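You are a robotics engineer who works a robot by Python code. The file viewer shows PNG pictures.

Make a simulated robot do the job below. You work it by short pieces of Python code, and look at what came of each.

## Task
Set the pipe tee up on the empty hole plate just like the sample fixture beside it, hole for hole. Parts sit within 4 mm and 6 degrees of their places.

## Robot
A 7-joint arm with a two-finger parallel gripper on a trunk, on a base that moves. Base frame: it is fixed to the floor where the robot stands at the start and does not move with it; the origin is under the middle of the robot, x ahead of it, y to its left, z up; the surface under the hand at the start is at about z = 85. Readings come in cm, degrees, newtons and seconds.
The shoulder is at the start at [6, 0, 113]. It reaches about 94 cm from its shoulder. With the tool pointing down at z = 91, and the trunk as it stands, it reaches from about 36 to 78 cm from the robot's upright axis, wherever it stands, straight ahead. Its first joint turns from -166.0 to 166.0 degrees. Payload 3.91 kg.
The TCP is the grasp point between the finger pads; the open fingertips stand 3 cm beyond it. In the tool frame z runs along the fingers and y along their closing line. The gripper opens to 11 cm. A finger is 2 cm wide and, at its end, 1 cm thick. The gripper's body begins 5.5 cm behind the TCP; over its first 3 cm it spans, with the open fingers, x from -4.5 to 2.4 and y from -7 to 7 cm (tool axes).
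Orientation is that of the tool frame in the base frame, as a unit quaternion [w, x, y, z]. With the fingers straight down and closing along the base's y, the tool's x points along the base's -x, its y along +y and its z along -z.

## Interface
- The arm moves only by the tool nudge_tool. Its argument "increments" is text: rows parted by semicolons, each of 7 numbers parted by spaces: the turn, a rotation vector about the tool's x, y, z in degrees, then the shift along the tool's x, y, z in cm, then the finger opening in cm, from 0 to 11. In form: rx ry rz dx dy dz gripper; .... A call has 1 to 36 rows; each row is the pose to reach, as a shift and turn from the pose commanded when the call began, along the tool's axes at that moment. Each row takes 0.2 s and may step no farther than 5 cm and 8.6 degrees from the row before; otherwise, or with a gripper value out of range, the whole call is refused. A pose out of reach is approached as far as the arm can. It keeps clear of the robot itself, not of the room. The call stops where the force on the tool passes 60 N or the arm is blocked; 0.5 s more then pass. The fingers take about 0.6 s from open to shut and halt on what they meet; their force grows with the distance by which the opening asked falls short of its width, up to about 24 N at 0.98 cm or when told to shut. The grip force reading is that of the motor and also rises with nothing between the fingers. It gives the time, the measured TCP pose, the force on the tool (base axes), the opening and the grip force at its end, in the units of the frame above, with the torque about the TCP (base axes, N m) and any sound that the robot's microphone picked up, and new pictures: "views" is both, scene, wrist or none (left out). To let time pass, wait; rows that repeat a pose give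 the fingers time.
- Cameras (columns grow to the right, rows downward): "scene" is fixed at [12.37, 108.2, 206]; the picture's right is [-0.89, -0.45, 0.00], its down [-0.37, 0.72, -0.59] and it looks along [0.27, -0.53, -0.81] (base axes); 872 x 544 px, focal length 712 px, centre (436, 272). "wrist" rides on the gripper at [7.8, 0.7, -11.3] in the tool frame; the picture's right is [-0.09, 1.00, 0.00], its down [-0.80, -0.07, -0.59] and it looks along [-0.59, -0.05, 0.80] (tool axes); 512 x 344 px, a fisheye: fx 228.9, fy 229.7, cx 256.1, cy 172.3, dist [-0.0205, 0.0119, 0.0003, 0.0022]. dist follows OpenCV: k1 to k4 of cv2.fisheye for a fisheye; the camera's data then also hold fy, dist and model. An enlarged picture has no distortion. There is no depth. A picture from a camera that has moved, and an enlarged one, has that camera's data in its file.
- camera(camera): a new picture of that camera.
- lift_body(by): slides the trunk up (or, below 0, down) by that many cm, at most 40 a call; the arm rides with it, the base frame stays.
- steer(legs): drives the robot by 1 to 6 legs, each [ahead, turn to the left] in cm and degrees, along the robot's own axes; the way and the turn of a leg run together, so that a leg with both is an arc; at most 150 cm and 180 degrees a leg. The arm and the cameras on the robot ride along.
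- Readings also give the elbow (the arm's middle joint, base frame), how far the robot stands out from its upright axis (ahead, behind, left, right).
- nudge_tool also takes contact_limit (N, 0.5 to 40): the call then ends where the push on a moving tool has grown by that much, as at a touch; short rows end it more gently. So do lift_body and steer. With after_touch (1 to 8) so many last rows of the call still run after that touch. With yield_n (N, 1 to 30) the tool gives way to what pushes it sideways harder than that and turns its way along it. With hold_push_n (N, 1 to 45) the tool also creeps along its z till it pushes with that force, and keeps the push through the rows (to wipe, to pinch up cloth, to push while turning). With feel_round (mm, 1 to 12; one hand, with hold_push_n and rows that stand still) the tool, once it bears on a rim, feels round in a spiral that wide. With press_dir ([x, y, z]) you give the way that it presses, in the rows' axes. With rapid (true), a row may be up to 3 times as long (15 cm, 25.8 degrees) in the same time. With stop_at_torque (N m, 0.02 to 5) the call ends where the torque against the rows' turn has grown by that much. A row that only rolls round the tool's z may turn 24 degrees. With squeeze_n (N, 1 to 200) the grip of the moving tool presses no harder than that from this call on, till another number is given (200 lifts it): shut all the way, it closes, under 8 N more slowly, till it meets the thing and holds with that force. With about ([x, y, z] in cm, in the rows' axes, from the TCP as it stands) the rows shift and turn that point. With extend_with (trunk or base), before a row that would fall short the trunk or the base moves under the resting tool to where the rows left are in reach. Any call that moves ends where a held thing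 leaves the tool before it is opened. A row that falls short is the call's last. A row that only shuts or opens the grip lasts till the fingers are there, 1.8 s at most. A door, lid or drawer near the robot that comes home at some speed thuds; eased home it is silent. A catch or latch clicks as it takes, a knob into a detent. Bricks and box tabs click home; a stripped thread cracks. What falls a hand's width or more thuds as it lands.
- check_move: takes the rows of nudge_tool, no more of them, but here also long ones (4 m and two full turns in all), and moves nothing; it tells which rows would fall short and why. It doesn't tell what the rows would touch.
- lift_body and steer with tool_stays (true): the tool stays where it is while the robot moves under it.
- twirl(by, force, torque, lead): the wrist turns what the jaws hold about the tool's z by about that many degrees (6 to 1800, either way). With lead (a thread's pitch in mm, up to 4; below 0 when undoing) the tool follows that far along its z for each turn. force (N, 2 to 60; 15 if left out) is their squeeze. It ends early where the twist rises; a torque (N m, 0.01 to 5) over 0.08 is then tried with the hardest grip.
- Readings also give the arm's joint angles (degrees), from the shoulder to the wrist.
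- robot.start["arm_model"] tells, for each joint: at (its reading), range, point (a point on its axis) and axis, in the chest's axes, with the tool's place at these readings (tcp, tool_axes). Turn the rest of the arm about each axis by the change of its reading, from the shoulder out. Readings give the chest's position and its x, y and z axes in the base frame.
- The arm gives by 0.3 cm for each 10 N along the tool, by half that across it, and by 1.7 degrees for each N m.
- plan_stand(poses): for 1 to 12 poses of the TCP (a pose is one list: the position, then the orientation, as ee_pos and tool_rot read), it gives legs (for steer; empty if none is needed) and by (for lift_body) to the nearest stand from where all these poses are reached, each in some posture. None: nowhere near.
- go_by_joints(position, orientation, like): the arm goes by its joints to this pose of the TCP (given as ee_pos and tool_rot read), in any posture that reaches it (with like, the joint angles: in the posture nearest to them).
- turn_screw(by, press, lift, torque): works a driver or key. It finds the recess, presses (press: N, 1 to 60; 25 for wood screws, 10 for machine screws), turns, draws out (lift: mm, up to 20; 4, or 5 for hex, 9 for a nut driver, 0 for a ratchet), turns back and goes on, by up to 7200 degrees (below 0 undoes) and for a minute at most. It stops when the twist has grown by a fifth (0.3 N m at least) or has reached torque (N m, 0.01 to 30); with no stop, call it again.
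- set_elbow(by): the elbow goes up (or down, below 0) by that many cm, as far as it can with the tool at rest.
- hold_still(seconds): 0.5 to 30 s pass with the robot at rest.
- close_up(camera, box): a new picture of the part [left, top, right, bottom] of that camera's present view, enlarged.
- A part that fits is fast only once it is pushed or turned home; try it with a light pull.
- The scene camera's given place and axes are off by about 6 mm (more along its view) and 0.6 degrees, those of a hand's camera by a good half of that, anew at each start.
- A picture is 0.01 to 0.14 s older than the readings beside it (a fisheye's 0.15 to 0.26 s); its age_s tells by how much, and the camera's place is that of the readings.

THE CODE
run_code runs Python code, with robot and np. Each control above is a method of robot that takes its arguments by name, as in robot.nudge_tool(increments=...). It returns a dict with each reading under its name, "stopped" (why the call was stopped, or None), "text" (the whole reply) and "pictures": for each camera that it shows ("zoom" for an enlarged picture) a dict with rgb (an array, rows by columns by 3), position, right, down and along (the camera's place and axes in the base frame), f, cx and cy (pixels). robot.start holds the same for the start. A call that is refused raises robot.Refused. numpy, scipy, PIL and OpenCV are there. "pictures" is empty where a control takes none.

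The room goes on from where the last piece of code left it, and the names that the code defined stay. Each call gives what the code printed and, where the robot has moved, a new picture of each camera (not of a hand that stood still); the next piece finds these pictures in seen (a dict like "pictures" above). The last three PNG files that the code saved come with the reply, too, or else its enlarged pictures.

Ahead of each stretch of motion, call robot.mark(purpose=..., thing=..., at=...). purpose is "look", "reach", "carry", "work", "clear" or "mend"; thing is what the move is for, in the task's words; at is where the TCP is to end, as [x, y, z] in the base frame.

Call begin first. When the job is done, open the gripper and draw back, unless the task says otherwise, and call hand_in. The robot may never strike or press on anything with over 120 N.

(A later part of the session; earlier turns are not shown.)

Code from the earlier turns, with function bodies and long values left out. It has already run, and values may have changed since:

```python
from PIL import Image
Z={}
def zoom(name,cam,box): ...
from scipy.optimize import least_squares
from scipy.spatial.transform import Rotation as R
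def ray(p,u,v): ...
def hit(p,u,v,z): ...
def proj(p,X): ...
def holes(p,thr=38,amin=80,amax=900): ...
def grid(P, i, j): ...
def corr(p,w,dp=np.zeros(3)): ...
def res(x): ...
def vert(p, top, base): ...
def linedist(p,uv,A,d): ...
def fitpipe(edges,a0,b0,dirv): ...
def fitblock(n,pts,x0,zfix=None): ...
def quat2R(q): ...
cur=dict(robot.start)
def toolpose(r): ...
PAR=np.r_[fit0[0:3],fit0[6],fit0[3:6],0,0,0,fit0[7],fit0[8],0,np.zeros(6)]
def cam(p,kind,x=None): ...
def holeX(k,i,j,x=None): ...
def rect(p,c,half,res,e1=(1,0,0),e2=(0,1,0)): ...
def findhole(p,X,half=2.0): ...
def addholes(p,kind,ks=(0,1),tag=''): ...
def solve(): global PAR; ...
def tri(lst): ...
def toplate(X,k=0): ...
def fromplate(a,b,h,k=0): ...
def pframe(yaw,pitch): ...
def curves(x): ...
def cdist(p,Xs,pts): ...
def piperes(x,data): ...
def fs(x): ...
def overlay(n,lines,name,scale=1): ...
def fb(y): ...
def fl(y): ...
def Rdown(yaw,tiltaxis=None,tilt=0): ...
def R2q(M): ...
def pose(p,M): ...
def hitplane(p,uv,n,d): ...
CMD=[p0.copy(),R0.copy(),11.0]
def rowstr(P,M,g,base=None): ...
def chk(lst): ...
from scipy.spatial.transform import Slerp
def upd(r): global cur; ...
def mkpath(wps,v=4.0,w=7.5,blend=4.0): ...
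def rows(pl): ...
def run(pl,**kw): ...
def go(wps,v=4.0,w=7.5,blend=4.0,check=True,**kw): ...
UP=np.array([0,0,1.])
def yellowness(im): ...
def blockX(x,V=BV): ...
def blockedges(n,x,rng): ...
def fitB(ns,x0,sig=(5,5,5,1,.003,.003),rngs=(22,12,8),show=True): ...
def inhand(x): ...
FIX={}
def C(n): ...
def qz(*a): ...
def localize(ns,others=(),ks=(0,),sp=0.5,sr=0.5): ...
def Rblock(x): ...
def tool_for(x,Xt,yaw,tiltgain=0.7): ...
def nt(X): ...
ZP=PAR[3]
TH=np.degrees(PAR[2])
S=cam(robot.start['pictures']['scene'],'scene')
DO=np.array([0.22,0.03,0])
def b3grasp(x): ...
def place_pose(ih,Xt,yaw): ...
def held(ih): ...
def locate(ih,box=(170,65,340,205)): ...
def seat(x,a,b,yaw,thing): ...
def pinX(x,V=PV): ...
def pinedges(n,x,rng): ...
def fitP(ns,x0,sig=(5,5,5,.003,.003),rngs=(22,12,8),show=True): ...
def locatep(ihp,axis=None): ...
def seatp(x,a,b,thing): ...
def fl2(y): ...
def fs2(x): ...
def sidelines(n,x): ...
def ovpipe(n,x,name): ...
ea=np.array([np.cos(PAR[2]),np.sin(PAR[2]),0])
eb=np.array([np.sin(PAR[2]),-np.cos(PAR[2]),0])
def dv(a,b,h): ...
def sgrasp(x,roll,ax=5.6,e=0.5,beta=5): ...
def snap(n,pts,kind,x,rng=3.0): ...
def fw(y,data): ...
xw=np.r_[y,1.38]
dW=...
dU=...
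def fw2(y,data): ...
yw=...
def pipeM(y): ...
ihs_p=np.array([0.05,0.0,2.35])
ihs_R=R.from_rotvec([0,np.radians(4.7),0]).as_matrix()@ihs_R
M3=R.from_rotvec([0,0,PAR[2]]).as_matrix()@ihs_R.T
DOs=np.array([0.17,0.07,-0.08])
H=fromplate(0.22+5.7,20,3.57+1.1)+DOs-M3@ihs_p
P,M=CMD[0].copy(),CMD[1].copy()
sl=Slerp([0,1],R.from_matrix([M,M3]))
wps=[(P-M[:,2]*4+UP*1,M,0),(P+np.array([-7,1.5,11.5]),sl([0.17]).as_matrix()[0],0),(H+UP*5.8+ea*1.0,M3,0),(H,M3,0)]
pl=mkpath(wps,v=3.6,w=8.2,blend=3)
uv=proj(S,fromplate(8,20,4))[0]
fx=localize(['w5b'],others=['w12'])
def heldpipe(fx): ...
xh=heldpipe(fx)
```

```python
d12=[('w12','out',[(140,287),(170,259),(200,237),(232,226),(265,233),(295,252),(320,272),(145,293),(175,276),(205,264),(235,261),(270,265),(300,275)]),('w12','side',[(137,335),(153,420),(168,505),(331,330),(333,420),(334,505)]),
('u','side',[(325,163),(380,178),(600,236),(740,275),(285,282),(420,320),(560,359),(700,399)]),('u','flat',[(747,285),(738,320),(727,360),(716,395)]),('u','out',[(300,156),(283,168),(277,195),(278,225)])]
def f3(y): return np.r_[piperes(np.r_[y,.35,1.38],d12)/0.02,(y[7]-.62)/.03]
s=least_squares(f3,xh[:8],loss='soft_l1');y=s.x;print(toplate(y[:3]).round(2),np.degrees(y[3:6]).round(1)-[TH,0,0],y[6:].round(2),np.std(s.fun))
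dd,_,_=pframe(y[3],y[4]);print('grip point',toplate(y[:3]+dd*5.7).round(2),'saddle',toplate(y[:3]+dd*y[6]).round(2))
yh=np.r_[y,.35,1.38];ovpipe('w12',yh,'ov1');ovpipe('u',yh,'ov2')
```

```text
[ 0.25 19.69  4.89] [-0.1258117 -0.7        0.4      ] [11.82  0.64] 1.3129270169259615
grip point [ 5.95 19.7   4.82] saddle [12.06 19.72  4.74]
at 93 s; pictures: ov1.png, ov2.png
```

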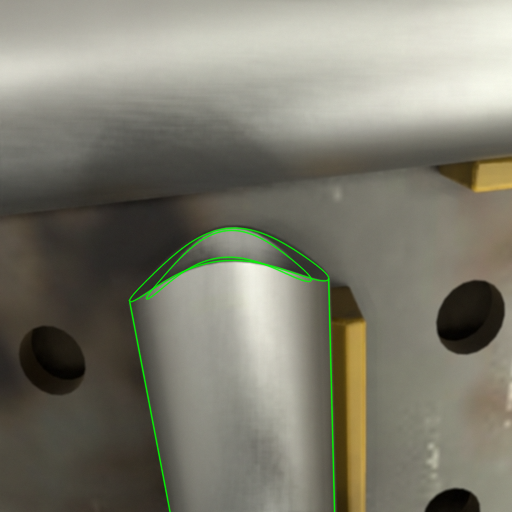

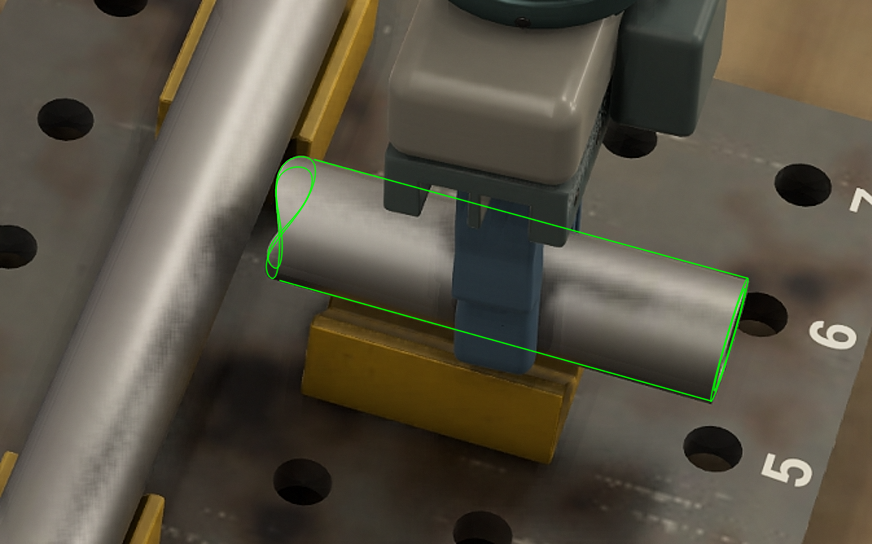

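```python
P,M=CMD[0].copy(),CMD[1].copy()
Mn=R.from_rotvec(eb*np.radians(0.4)).as_matrix()@M
print((Mn@M.T@dd).round(4),dd.round(4))
robot.mark(purpose='carry',thing='short pipe',at=(P+dv(1.27,.3,-1.15)).tolist())
r=run([(P+dv(a,b,h),Mn,0) for a,b,h in[(.05,.2,-.3),(.12,.3,-.7),(.25,.3,-1.0),(.45,.3,-1.12),(.7,.3,-1.12),(.95,.3,-1.12),(1.15,.3,-1.12),(1.3,.3,-1.12),(1.45,.3,-1.12)]],contact_limit=4)
print(toplate(CMD[0])-toplate(P))
qz('w5b','wrist',[100,0,410,200]);qz('w12','wrist',[190,0,320,110])
qz('u','scene',[int(uv[0]-55),int(uv[1]-35),int(uv[0]+55),int(uv[1]+35)])
xt=np.r_[fromplate(13.33-11.85,20,3.57),PAR[2],0,0,11.85,.63,.35,1.38]
ovpipe('u',xt,'ov2')
```

```text
[ 0.993   0.1183 -0.0049] [ 0.9929  0.1183 -0.0119]
t 94.7 p [36.09, 14.12, 94.72] rot [ 0.001  0.998  0.058 -0.039] F [-0.3, 0.1, -0.4] M [-0.06, -0.06, -0.01] w 3.29 23.9 J [5.4, 22.7, -26.8, 142.3, 21.0, 22.5, 129.0] chest [3.42, 25.88, 113.28] stopped stopped in row 5: the force on the tool changed by as much as was asked; the commanded pose now lies on the row's line, as far along as the tool got
[ 0.39551049  0.30995396 -1.1       ]
at 95 s; pictures: scene, wrist, w12.png, u.png, ov2.png
```

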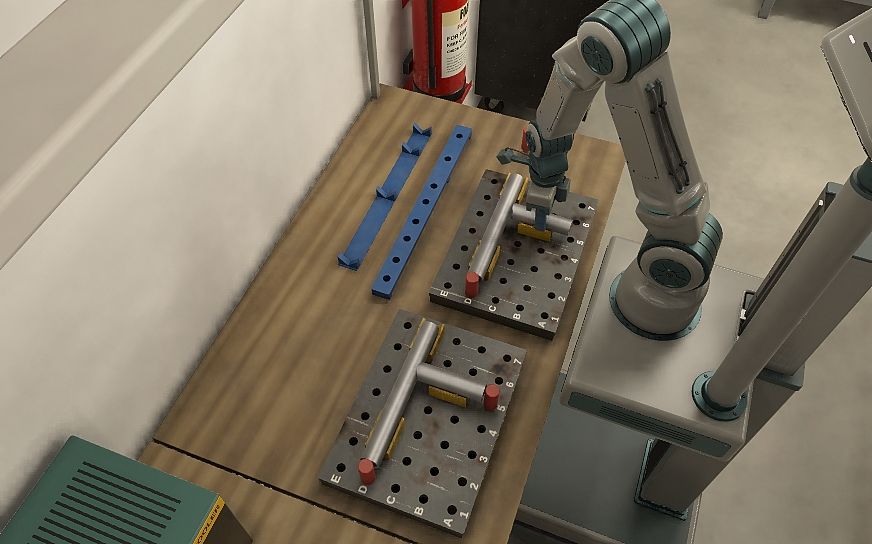

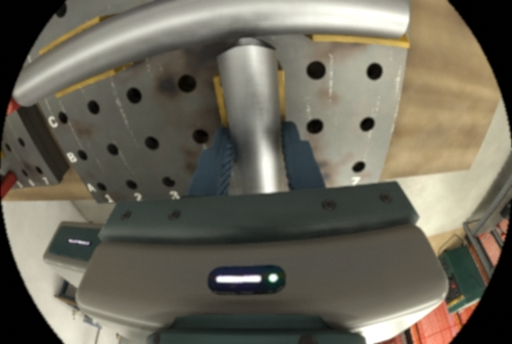

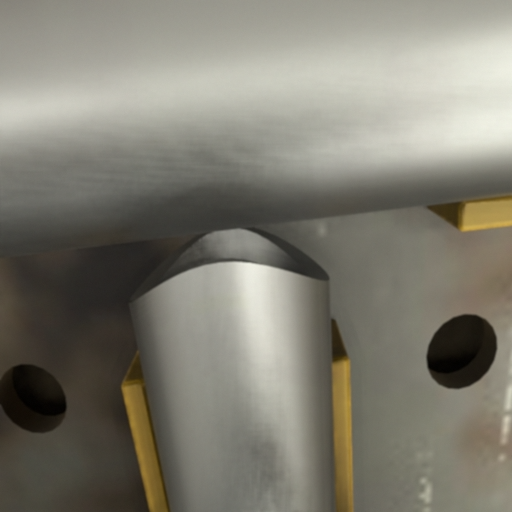

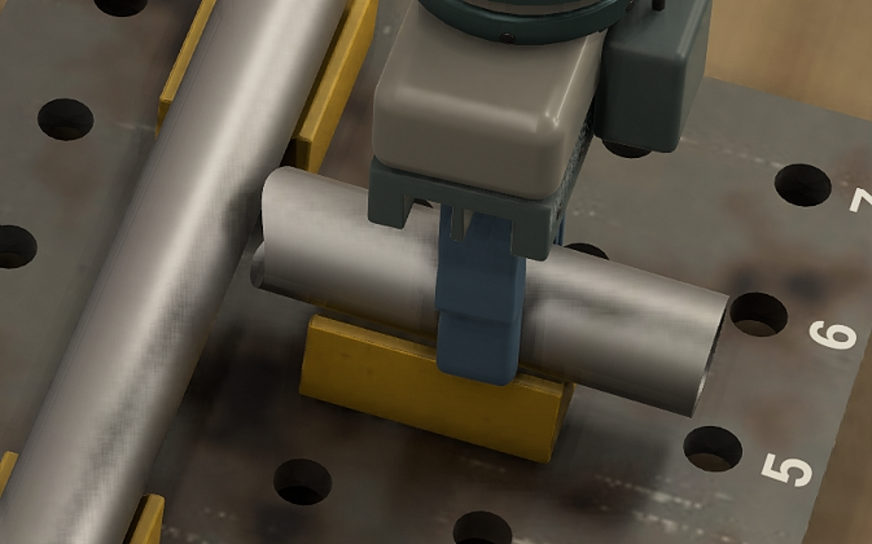

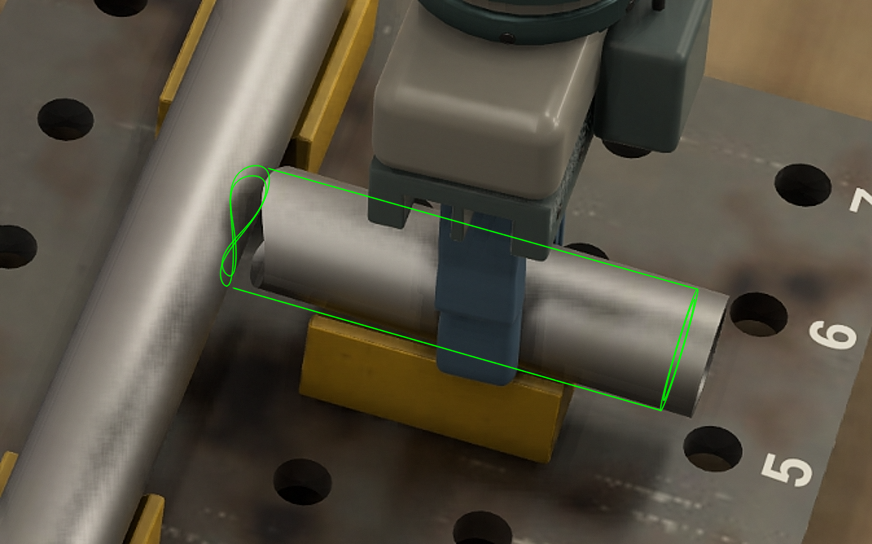

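```python
fx=localize(['w5b'],others=['w12'])
d12b=d12[:2]+[('u','side',[(305,171),(360,186),(600,256),(720,293),(275,293),(310,304),(590,386),(680,413)]),('u','flat',[(727,305),(720,340),(708,380),(697,408)]),('u','out',[(285,166),(268,177),(262,200),(263,230)])]
def f3(y): return np.r_[piperes(np.r_[y,.35,1.38],d12b)/0.02,(y[7]-.62)/.03]
y0=yh[:8].copy();y0[:3]+=CMD[0]-P
s=least_squares(f3,y0,loss='soft_l1');y=s.x;print(toplate(y[:3]).round(2),np.degrees(y[3:6]).round(1)-[TH,0,0],y[6:].round(2),np.std(s.fun))
dd,_,_=pframe(y[3],y[4]);print('grip point',toplate(y[:3]+dd*5.7).round(2),'saddle',toplate(y[:3]+dd*y[6]).round(2))
# the run as it lies
dRn=[('u','side',[(212,10),(160,128),(22,440),(340,15),(290,140),(215,325),(135,520)]),('w12','side',[(20,256),(150,238),(330,218),(480,200)])]
s=least_squares(lambda v:piperes(np.r_[fromplate(v[0],1.25,v[1]),PAR[2]-np.pi/2,0,0,28,0,0,1.38],dRn),[15,3.57]);print('run a,h',s.x,s.fun.round(2))
```

```text
localize 15 [-0.23 -0.21  0.13] [-0.02 -0.23 -0.13] rms 0.01
[ 0.61 19.96  3.73] [-0.8258117 -0.         0.4      ] [11.9   0.64] 1.1824413526103013
grip point [ 6.31 20.05  3.73] saddle [12.51 20.14  3.72]
run a,h [14.96531672  3.60150943] [ 0.01  0.03  0.09 -0.03  0.02  0.07  0.09 -0.   -0.03  0.    0.01]
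at 95 s; pictures: none, as the robot has not moved
```

```python
P,M=CMD[0].copy(),CMD[1].copy()
Mn=(R.from_rotvec(UP*np.radians(0.6))*R.from_rotvec(eb*np.radians(-1.4))).as_matrix()@M
robot.mark(purpose='carry',thing='short pipe',at=(P+dv(.88,-.04,.07)).tolist())
r=run([(P+dv(a,-.04,.08),Mn,0) for a in(.12,.35,.55,.72,.87,1.0,1.12)],contact_limit=5)
print(toplate(CMD[0])-toplate(P))
qz('w5b','wrist',[100,0,410,200]);qz('w12','wrist',[190,0,320,110])
qz('u','scene',[int(uv[0]-55),int(uv[1]-35),int(uv[0]+55),int(uv[1]+35)])
ovpipe('u',xt,'ov2')
```

```text
t 95.9 p [36.31, 14.17, 94.67] rot [ 0.001  0.997  0.064 -0.05 ] F [0.3, 0.8, -2.1] M [-0.01, 0.0, -0.01] w 3.29 23.9 J [3.8, 23.4, -27.9, 141.3, 19.5, 24.1, 130.2] chest [3.44, 25.88, 113.27] stopped stopped in row 4: the force on the tool changed by as much as was asked; the commanded pose now lies on the row's line, as far along as the tool got
[ 0.22442389 -0.02310666 -0.05      ]
at 96 s; pictures: scene, wrist, w12.png, u.png, ov2.png
```

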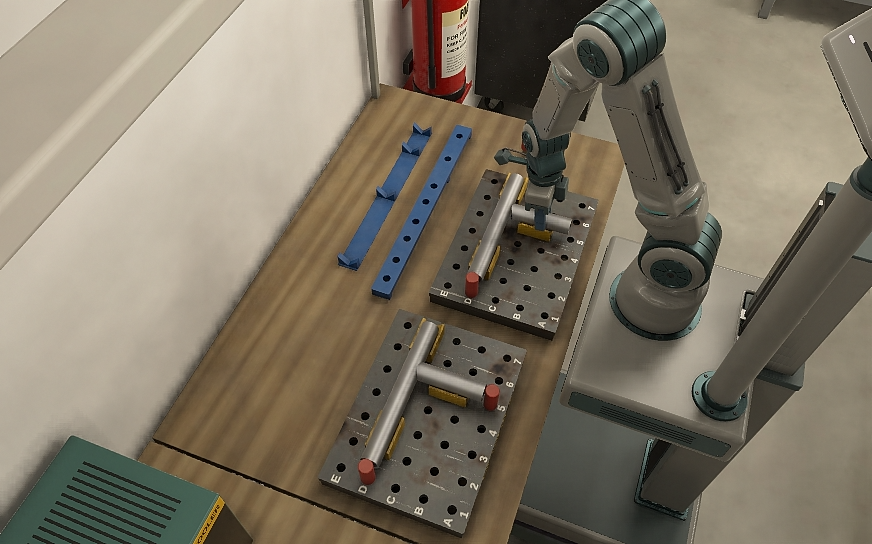

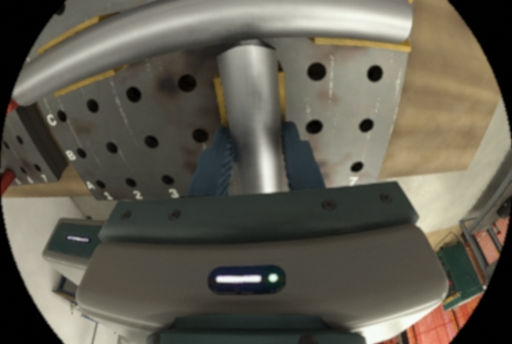

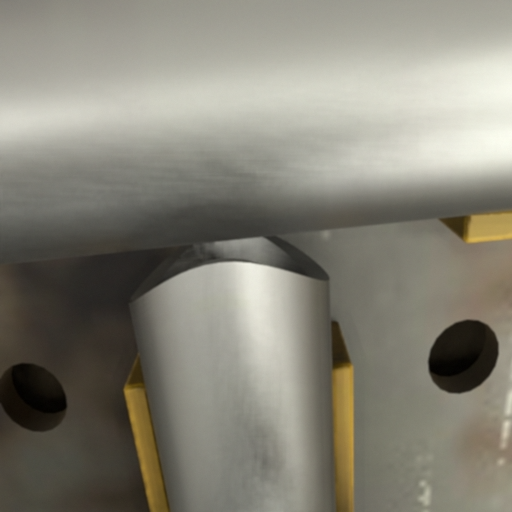

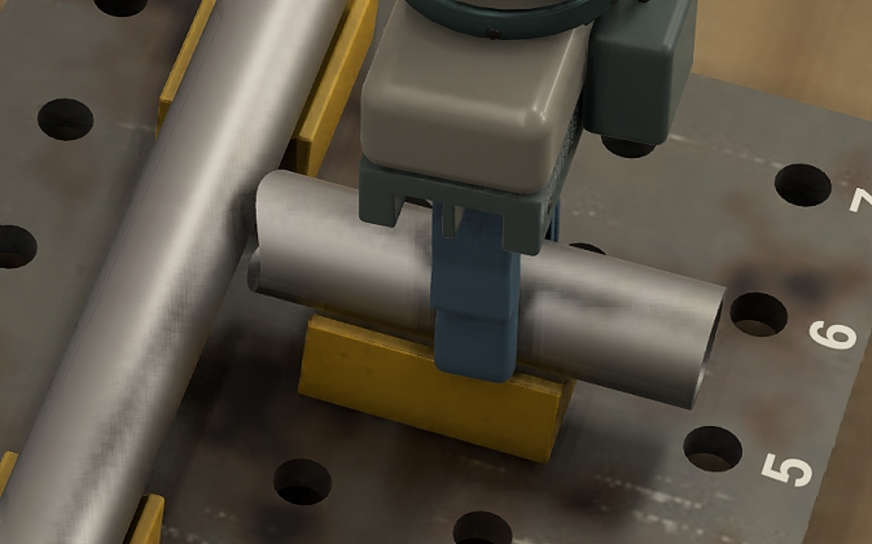

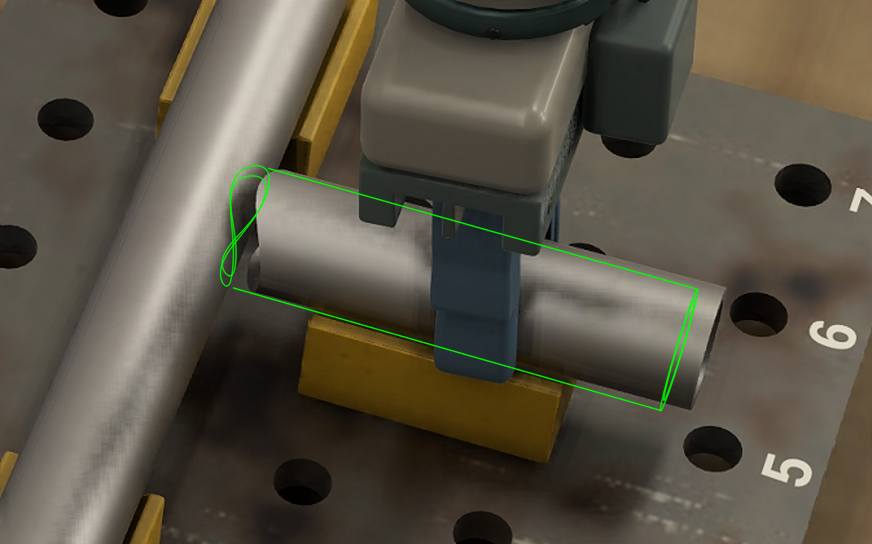

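```python
P,M=CMD[0].copy(),CMD[1].copy()
robot.mark(purpose='carry',thing='short pipe',at=(P+dv(.7,0,.15)).tolist())
r=run([(P+dv(a,0,.17),M,0) for a in(0,.12,.3,.48,.62,.75,.87,.97)],contact_limit=6)
print(toplate(CMD[0])-toplate(P))
qz('w5b','wrist',[100,0,410,200]);qz('w12','wrist',[190,0,320,110])
qz('u','scene',[int(uv[0]-55),int(uv[1]-35),int(uv[0]+55),int(uv[1]+35)])
ovpipe('u',xt,'ov2')
```

```text
t 98.3 p [36.99, 14.3, 94.78] rot [ 0.002  0.996  0.062 -0.056] F [-1.0, -0.1, -2.5] M [-0.03, 0.06, 0.0] w 3.29 23.8 J [2.6, 24.2, -28.5, 139.8, 19.2, 25.6, 131.6] chest [3.42, 25.88, 113.28] stopped stopped in row 8: the force on the tool changed by as much as was asked; the commanded pose now lies on the row's line, as far along as the tool got
[ 0.69071405 -0.04705424  0.11      ]
at 98 s; pictures: scene, wrist, w12.png, u.png, ov2.png
```

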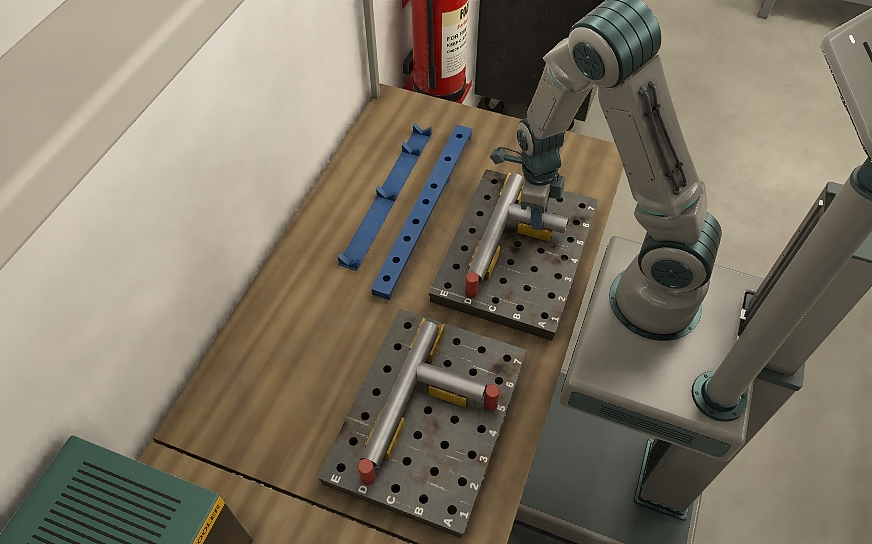

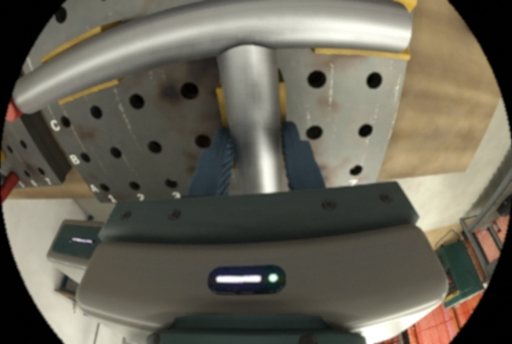

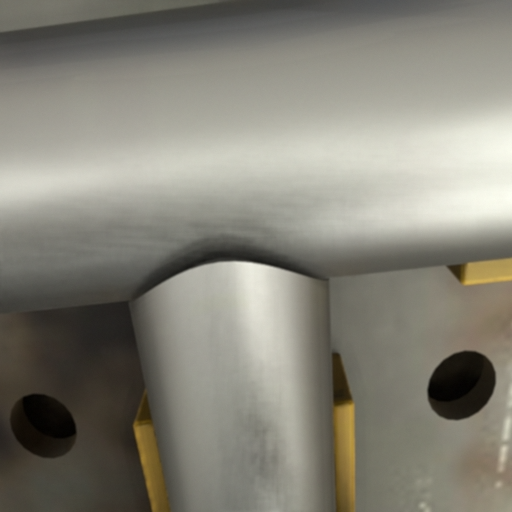

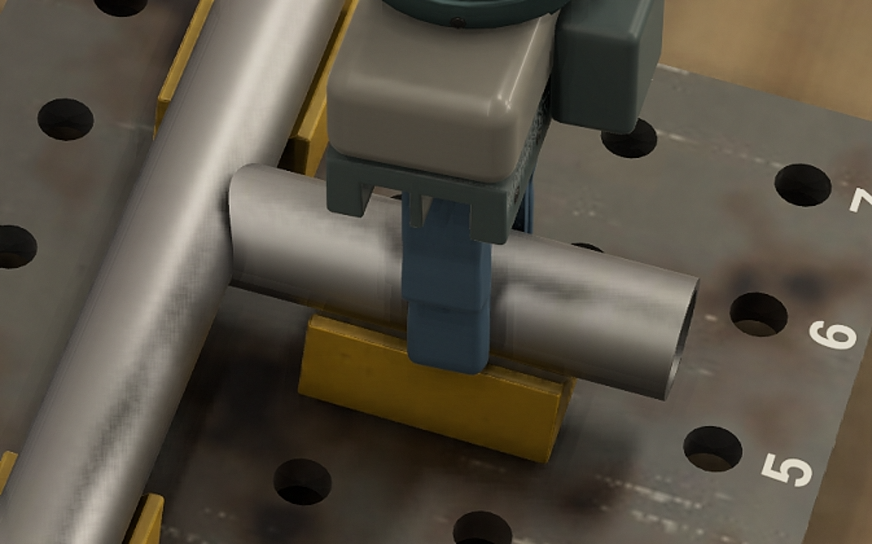

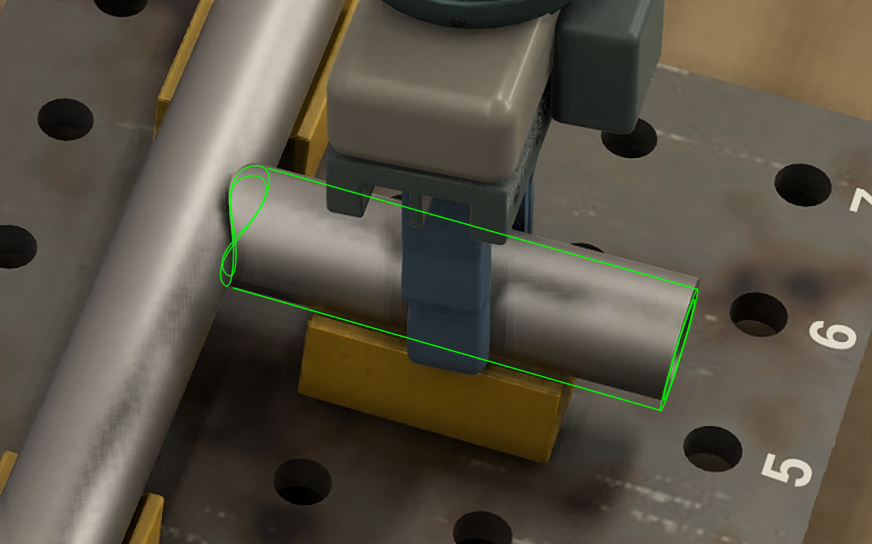

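```python
qz('m','scene',[505,118,555,162])
MP=Rdown(TH,[0,1,0],-20)
def pgrasp(b): return b+UP*4.4-0.8*MP[:,2]
xp1=np.r_[48.88,-8.9,86.78,0,0]
print(robot.check_move(increments=rowstr(pgrasp(fromplate(0,20,0))+DO,MP,3))['text'])
P,M=CMD[0].copy(),CMD[1].copy()
robot.mark(purpose='clear',thing='short pipe',at=(P+UP*5).tolist())
run([(P-UP*0.04,M,3.7),(P-UP*0.04,M,4.7)])
qz('w12','wrist',[190,0,320,110]);qz('u','scene',[int(uv[0]-55),int(uv[1]-35),int(uv[0]+55),int(uv[1]+35)]);ovpipe('u',xt,'ov2')
```

```text
every row is in reach
t 99.2 p [37.16, 14.28, 94.88] rot [ 0.     0.996  0.067 -0.051] F [1.1, 0.3, 0.1] M [-0.01, 0.0, -0.04] w 4.71 0.2 J [3.2, 23.9, -28.1, 139.7, 19.4, 25.5, 130.7] chest [3.42, 25.89, 113.28] stopped None
at 99 s; pictures: scene, wrist, w12.png, u.png, ov2.png
```

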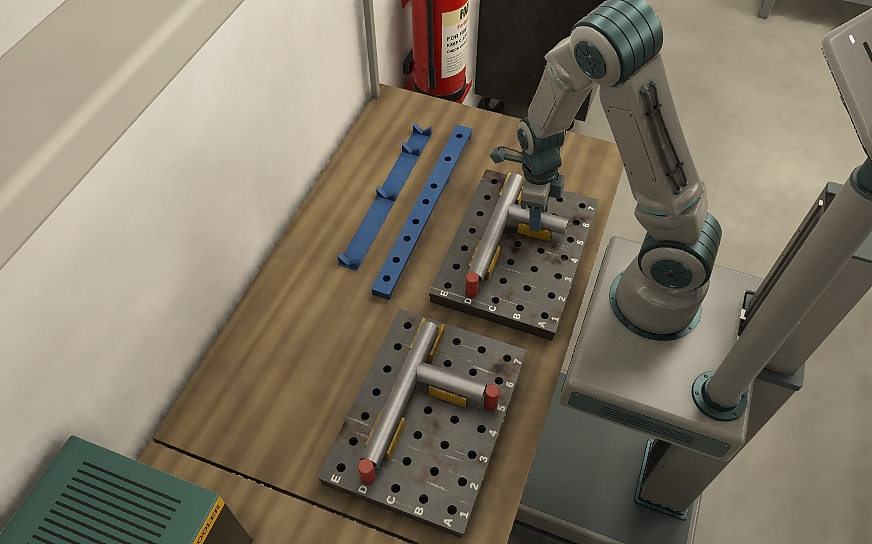

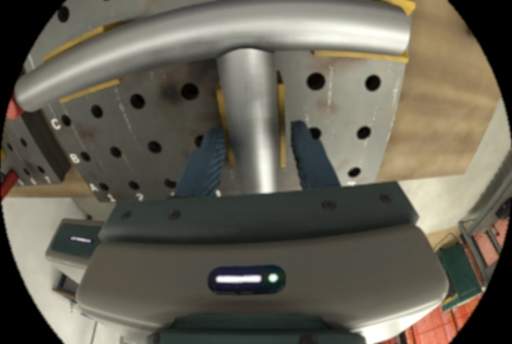

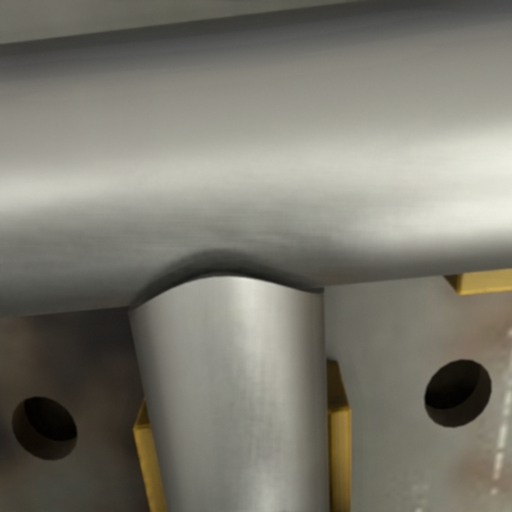

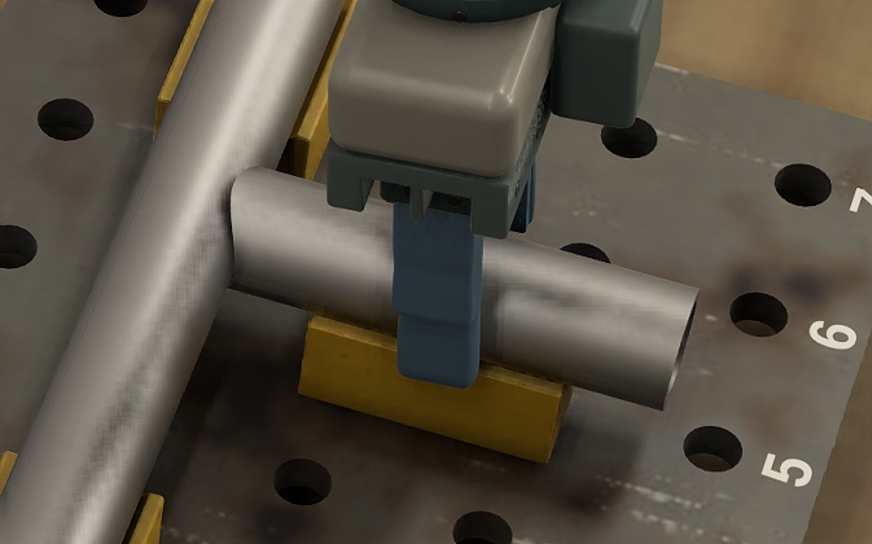

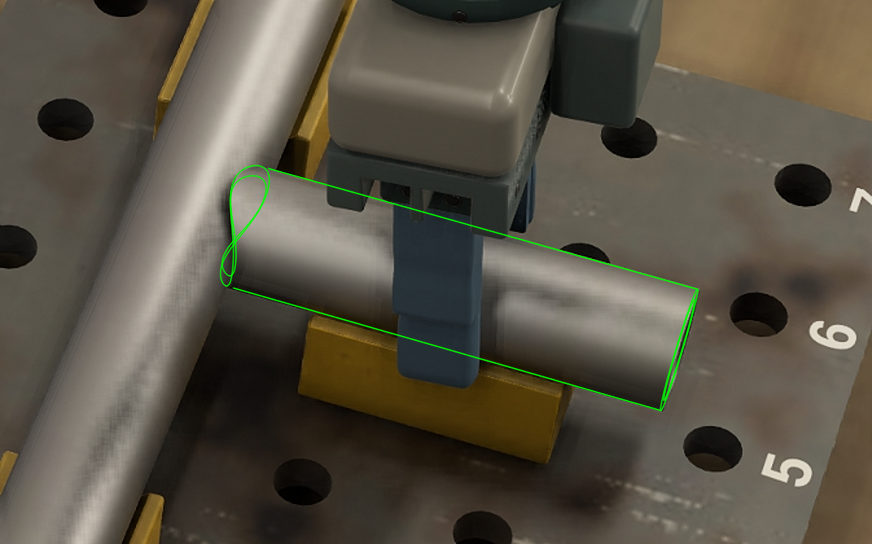

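```python
P,M=CMD[0].copy(),CMD[1].copy()
G=pgrasp(xp1[:3]+np.array([0.2,0.05,0]))
robot.mark(purpose='reach',thing='second red pin',at=G.tolist())
go([(P+UP*6,M,4.7),(G-MP[:,2]*9.5,MP,4.6),(G-MP[:,2]*4.8,MP,4.6)],v=3.8,blend=2.5)
upd(robot.hold_still(seconds=0.5))
qz('w8','wrist',[200,65,315,190]);FIX.pop('w8',None)
x=fitP(['w8'],np.r_[xp1[:3]+DO,0,0],sig=(5,5,.1,.003,.003),rngs=(35,22,12,8))
uv=proj(S,fromplate(8,20,4))[0];qz('u','scene',[int(uv[0]-55),int(uv[1]-35),int(uv[0]+55),int(uv[1]+35)])
```

```text
t 102.1 p [50.77, -8.69, 96.36] rot [ 0.012  0.983  0.057 -0.174] F [0.4, -0.2, 0.2] M [-0.03, 0.0, 0.02] w 4.71 0.1 J [21.0, 52.4, -33.0, 83.9, 12.3, 63.8, 126.7] chest [3.41, 25.88, 113.29] stopped None
t 102.6 p [50.79, -8.69, 96.38] rot [ 0.013  0.983  0.057 -0.174] F [-0.4, -0.5, 0.4] M [0.0, 0.01, -0.02] w 4.71 0.0 J [21.0, 52.4, -33.0, 84.0, 12.3, 63.7, 126.7] chest [3.42, 25.87, 113.28] stopped None
pin [49.02 -8.86 86.68] [ 0.27 -0.03] n 146 med 0.001
at 103 s; pictures: scene, wrist, w8.png, ovb.png, u.png
```

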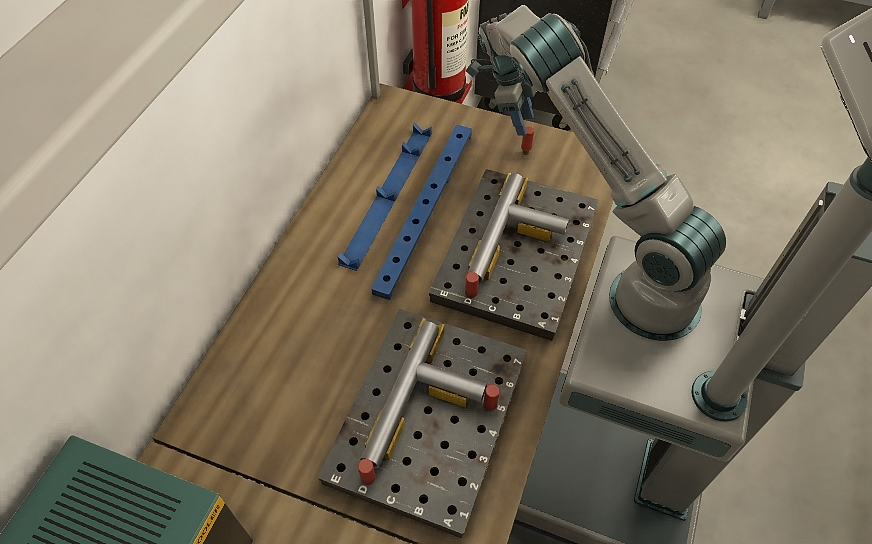

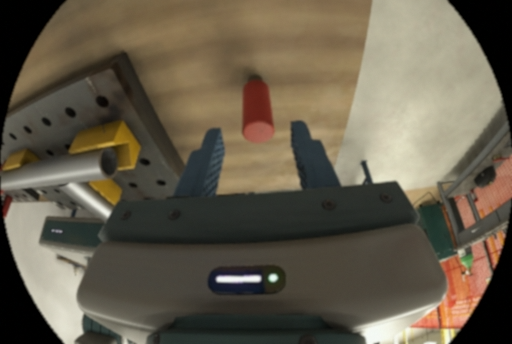

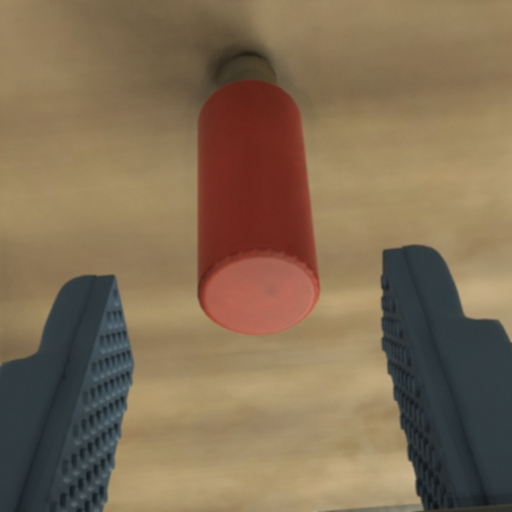

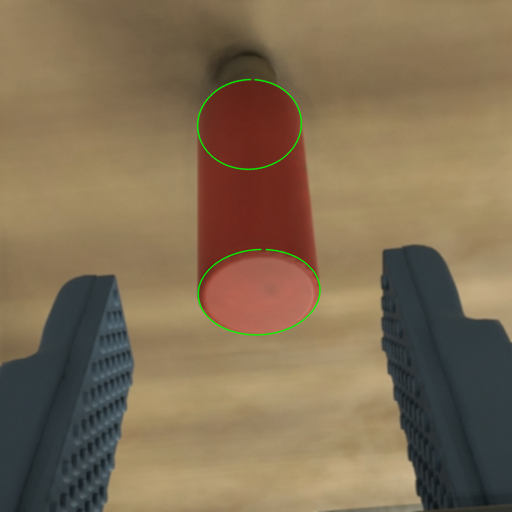

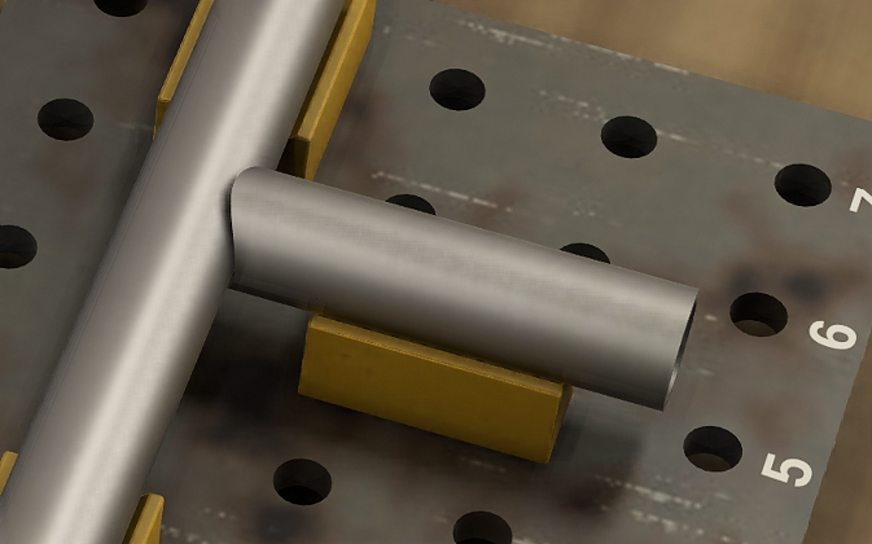

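```python
G=pgrasp(np.r_[x[:2],86.72])
robot.mark(purpose='reach',thing='second red pin',at=G.tolist())
go([(G,MP,3.8)],v=2.0)
qz('w9','wrist',[195,85,315,205])
x=fitP(['w9'],x,sig=(.3,.3,.2,.005,.005),show=False);print(CMD[1].T@(x[:3]+UP*4.4-CMD[0]))
if np.linalg.norm((CMD[1].T@(x[:3]+UP*4.4-CMD[0]))[:2])<0.5 and len(pinedges('w9',x,8))>20:
    run([(CMD[0],CMD[1],0)])
    qz('w9','wrist',[195,85,315,205])
    x=fitP(['w9'],x,sig=(.3,.3,.3,.01,.01));ihp=CMD[1].T@(x[:3]-CMD[0]);print(ihp);Mg=CMD[1].copy()
```

```text
t 104.3 p [49.36, -8.77, 91.92] rot [ 0.01   0.983  0.06  -0.175] F [0.1, 0.2, 0.8] M [0.02, 0.01, -0.02] w 3.76 0.0 J [22.0, 55.3, -31.9, 86.7, 13.6, 58.4, 125.4] chest [3.41, 25.88, 113.28] stopped None
pin [48.96 -8.79 86.72] [ 0.22 -1.3 ] n 160 med 0.009
[-0.09753984 -0.02251009  0.8842555 ]
t 104.8 p [49.38, -8.79, 91.92] rot [ 0.01   0.983  0.06  -0.175] F [0.4, -0.6, 1.0] M [-0.05, -0.02, -0.01] w 2.42 23.7 J [22.0, 55.3, -32.0, 86.7, 13.6, 58.3, 125.5] chest [3.42, 25.87, 113.28] stopped None
pin [48.98 -8.7  86.68] [ 0.51 -1.67] n 138 med 0.01
[ 1.4450419  -0.13557242  5.0557005 ]
at 105 s; pictures: scene, wrist, w9.png, ovb.png
```

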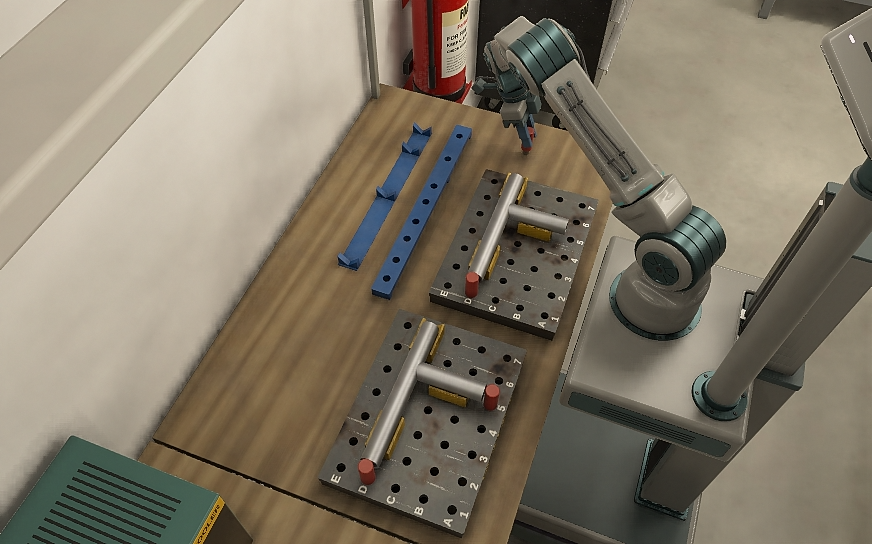

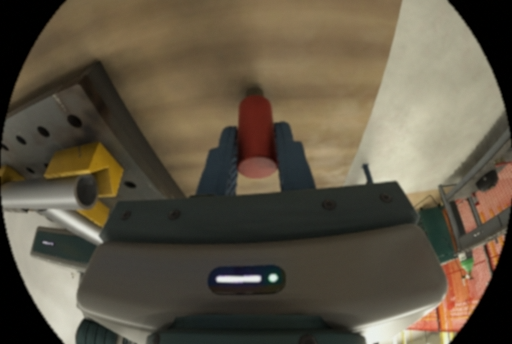

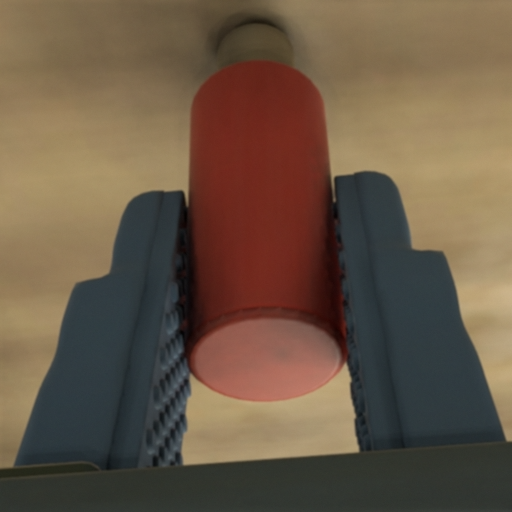

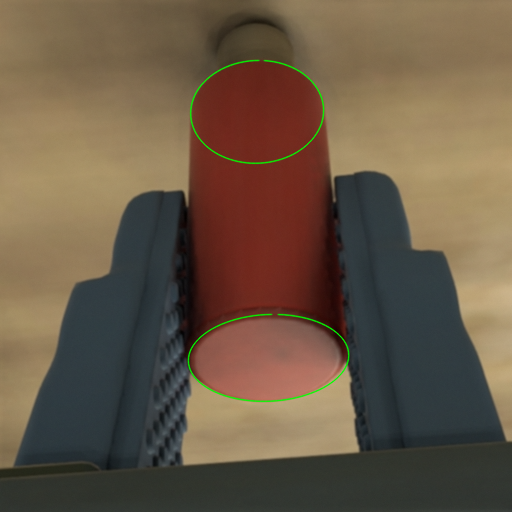

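```python
M=R.from_rotvec([0,0,0]).as_matrix()@Mg
G=fromplate(-0.45,20,0)+np.array([0.2,0.1,0])-M@ihp
robot.mark(purpose='carry',thing='second red pin',at=(G+dv(.45,0,0)).tolist())
go([(CMD[0]+UP*9.5,CMD[1],0),(G+UP*8.2+dv(-.2,0,0),M,0),(G+UP*2.8,M,0)],v=3.6,blend=3)
upd(robot.hold_still(seconds=0.5))
x=locatep(ihp)
```

```text
t 108.0 p [29.51, 13.09, 96.46] rot [ 0.01   0.983  0.06  -0.176] F [-0.6, 0.9, -2.4] M [0.0, -0.03, 0.01] w 2.42 24.2 J [-4.3, 23.3, -38.9, 143.8, 5.3, 34.6, 140.0] chest [3.44, 25.88, 113.29] stopped None
t 108.5 p [29.51, 13.09, 96.5] rot [ 0.01   0.983  0.06  -0.175] F [-0.7, 0.1, -2.7] M [0.05, -0.05, -0.01] w 2.42 24.2 J [-4.4, 23.2, -38.9, 143.8, 5.2, 34.7, 140.0] chest [3.42, 25.88, 113.29] stopped None
localize 8 [-0.2  -0.12  0.03] [ 0.01 -0.23  0.02] rms 0.009
pin [28.86 13.1  91.23] [ 0.48 -2.29] n 81 med 0.014
 wrist [-0.57 20.22  2.64]
pin [29.02 13.11 91.38] [ 0.44 -0.56] n 158 med 0.012
 both [-0.41 20.23  2.79] peg tip [-0.39 20.22  0.99]
at 109 s; pictures: scene, wrist, w5.png, u.png, ovb.png
```

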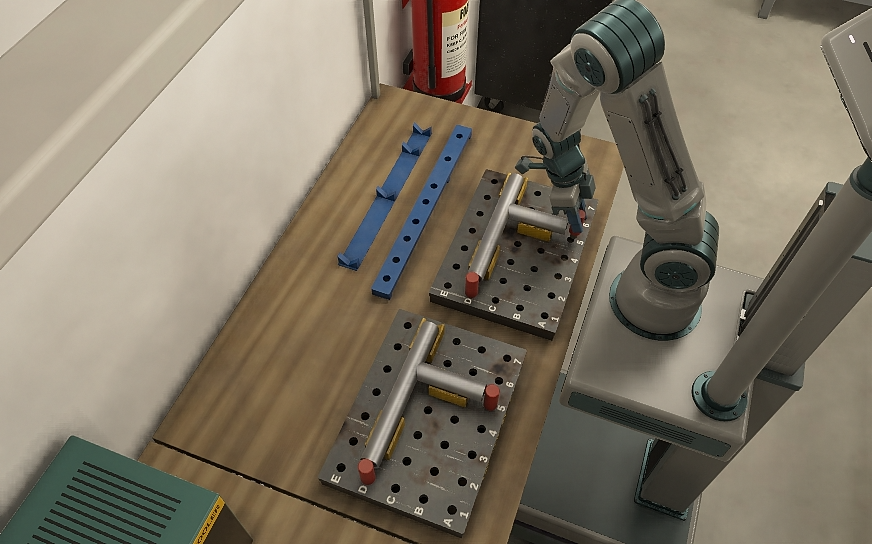

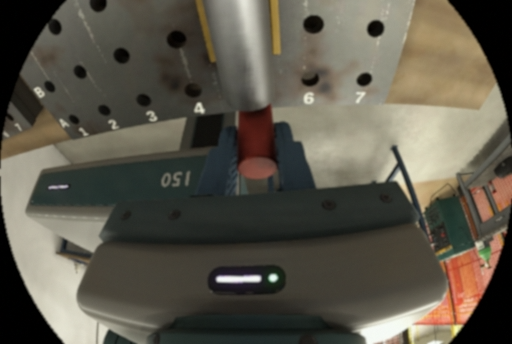

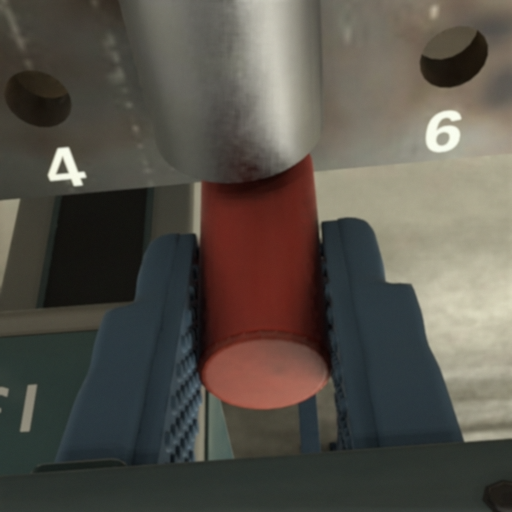

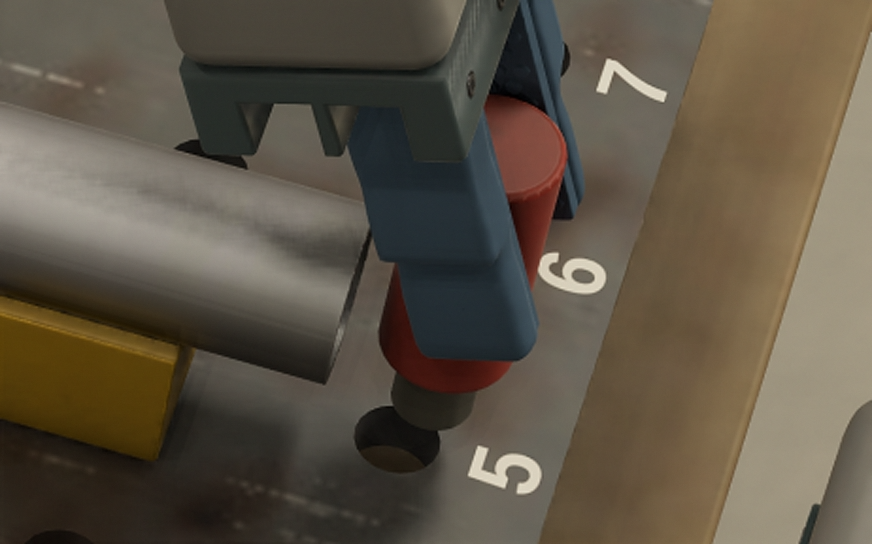

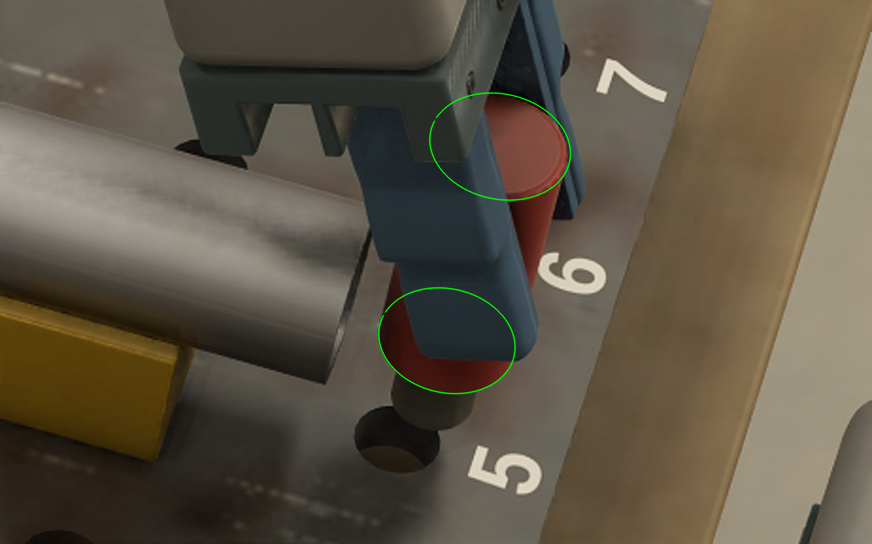

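```python
print(toplate(hit(C('u'),432.5,398,ZP+1.1)).round(2))
x[3:]*=0.3
seatp(x,0.02,20,'second red pin')
x=locatep(ihp)
```

```text
[-0.42 20.28  1.1 ]
t 111.2 p [29.91, 13.6, 93.8] rot [ 0.01   0.983  0.06  -0.175] F [-0.3, -0.6, -2.2] M [-0.02, 0.02, 0.0] w 2.42 24.3 J [-1.5, 28.3, -34.8, 143.6, 9.8, 30.2, 137.5] chest [3.43, 25.88, 113.28] stopped stopped in row 10: the force on the tool changed by as much as was asked; the commanded pose now lies on the row's line, as far along as the tool got
localize 6 [-0.28 -0.2   0.11] [-0.04 -0.21 -0.11] rms 0.011
pin [28.89 13.42 88.37] [0.02 0.06] n 36 med 0.002
 wrist [-0.5  19.91 -0.22]
pin [29.45 13.42 88.62] [ 0.11 -2.43] n 68 med 0.009
 both [ 0.05 19.98  0.03] peg tip [ 0.13 19.98 -1.77]
at 111 s; pictures: scene, wrist, w5.png, u.png, ovb.png
```

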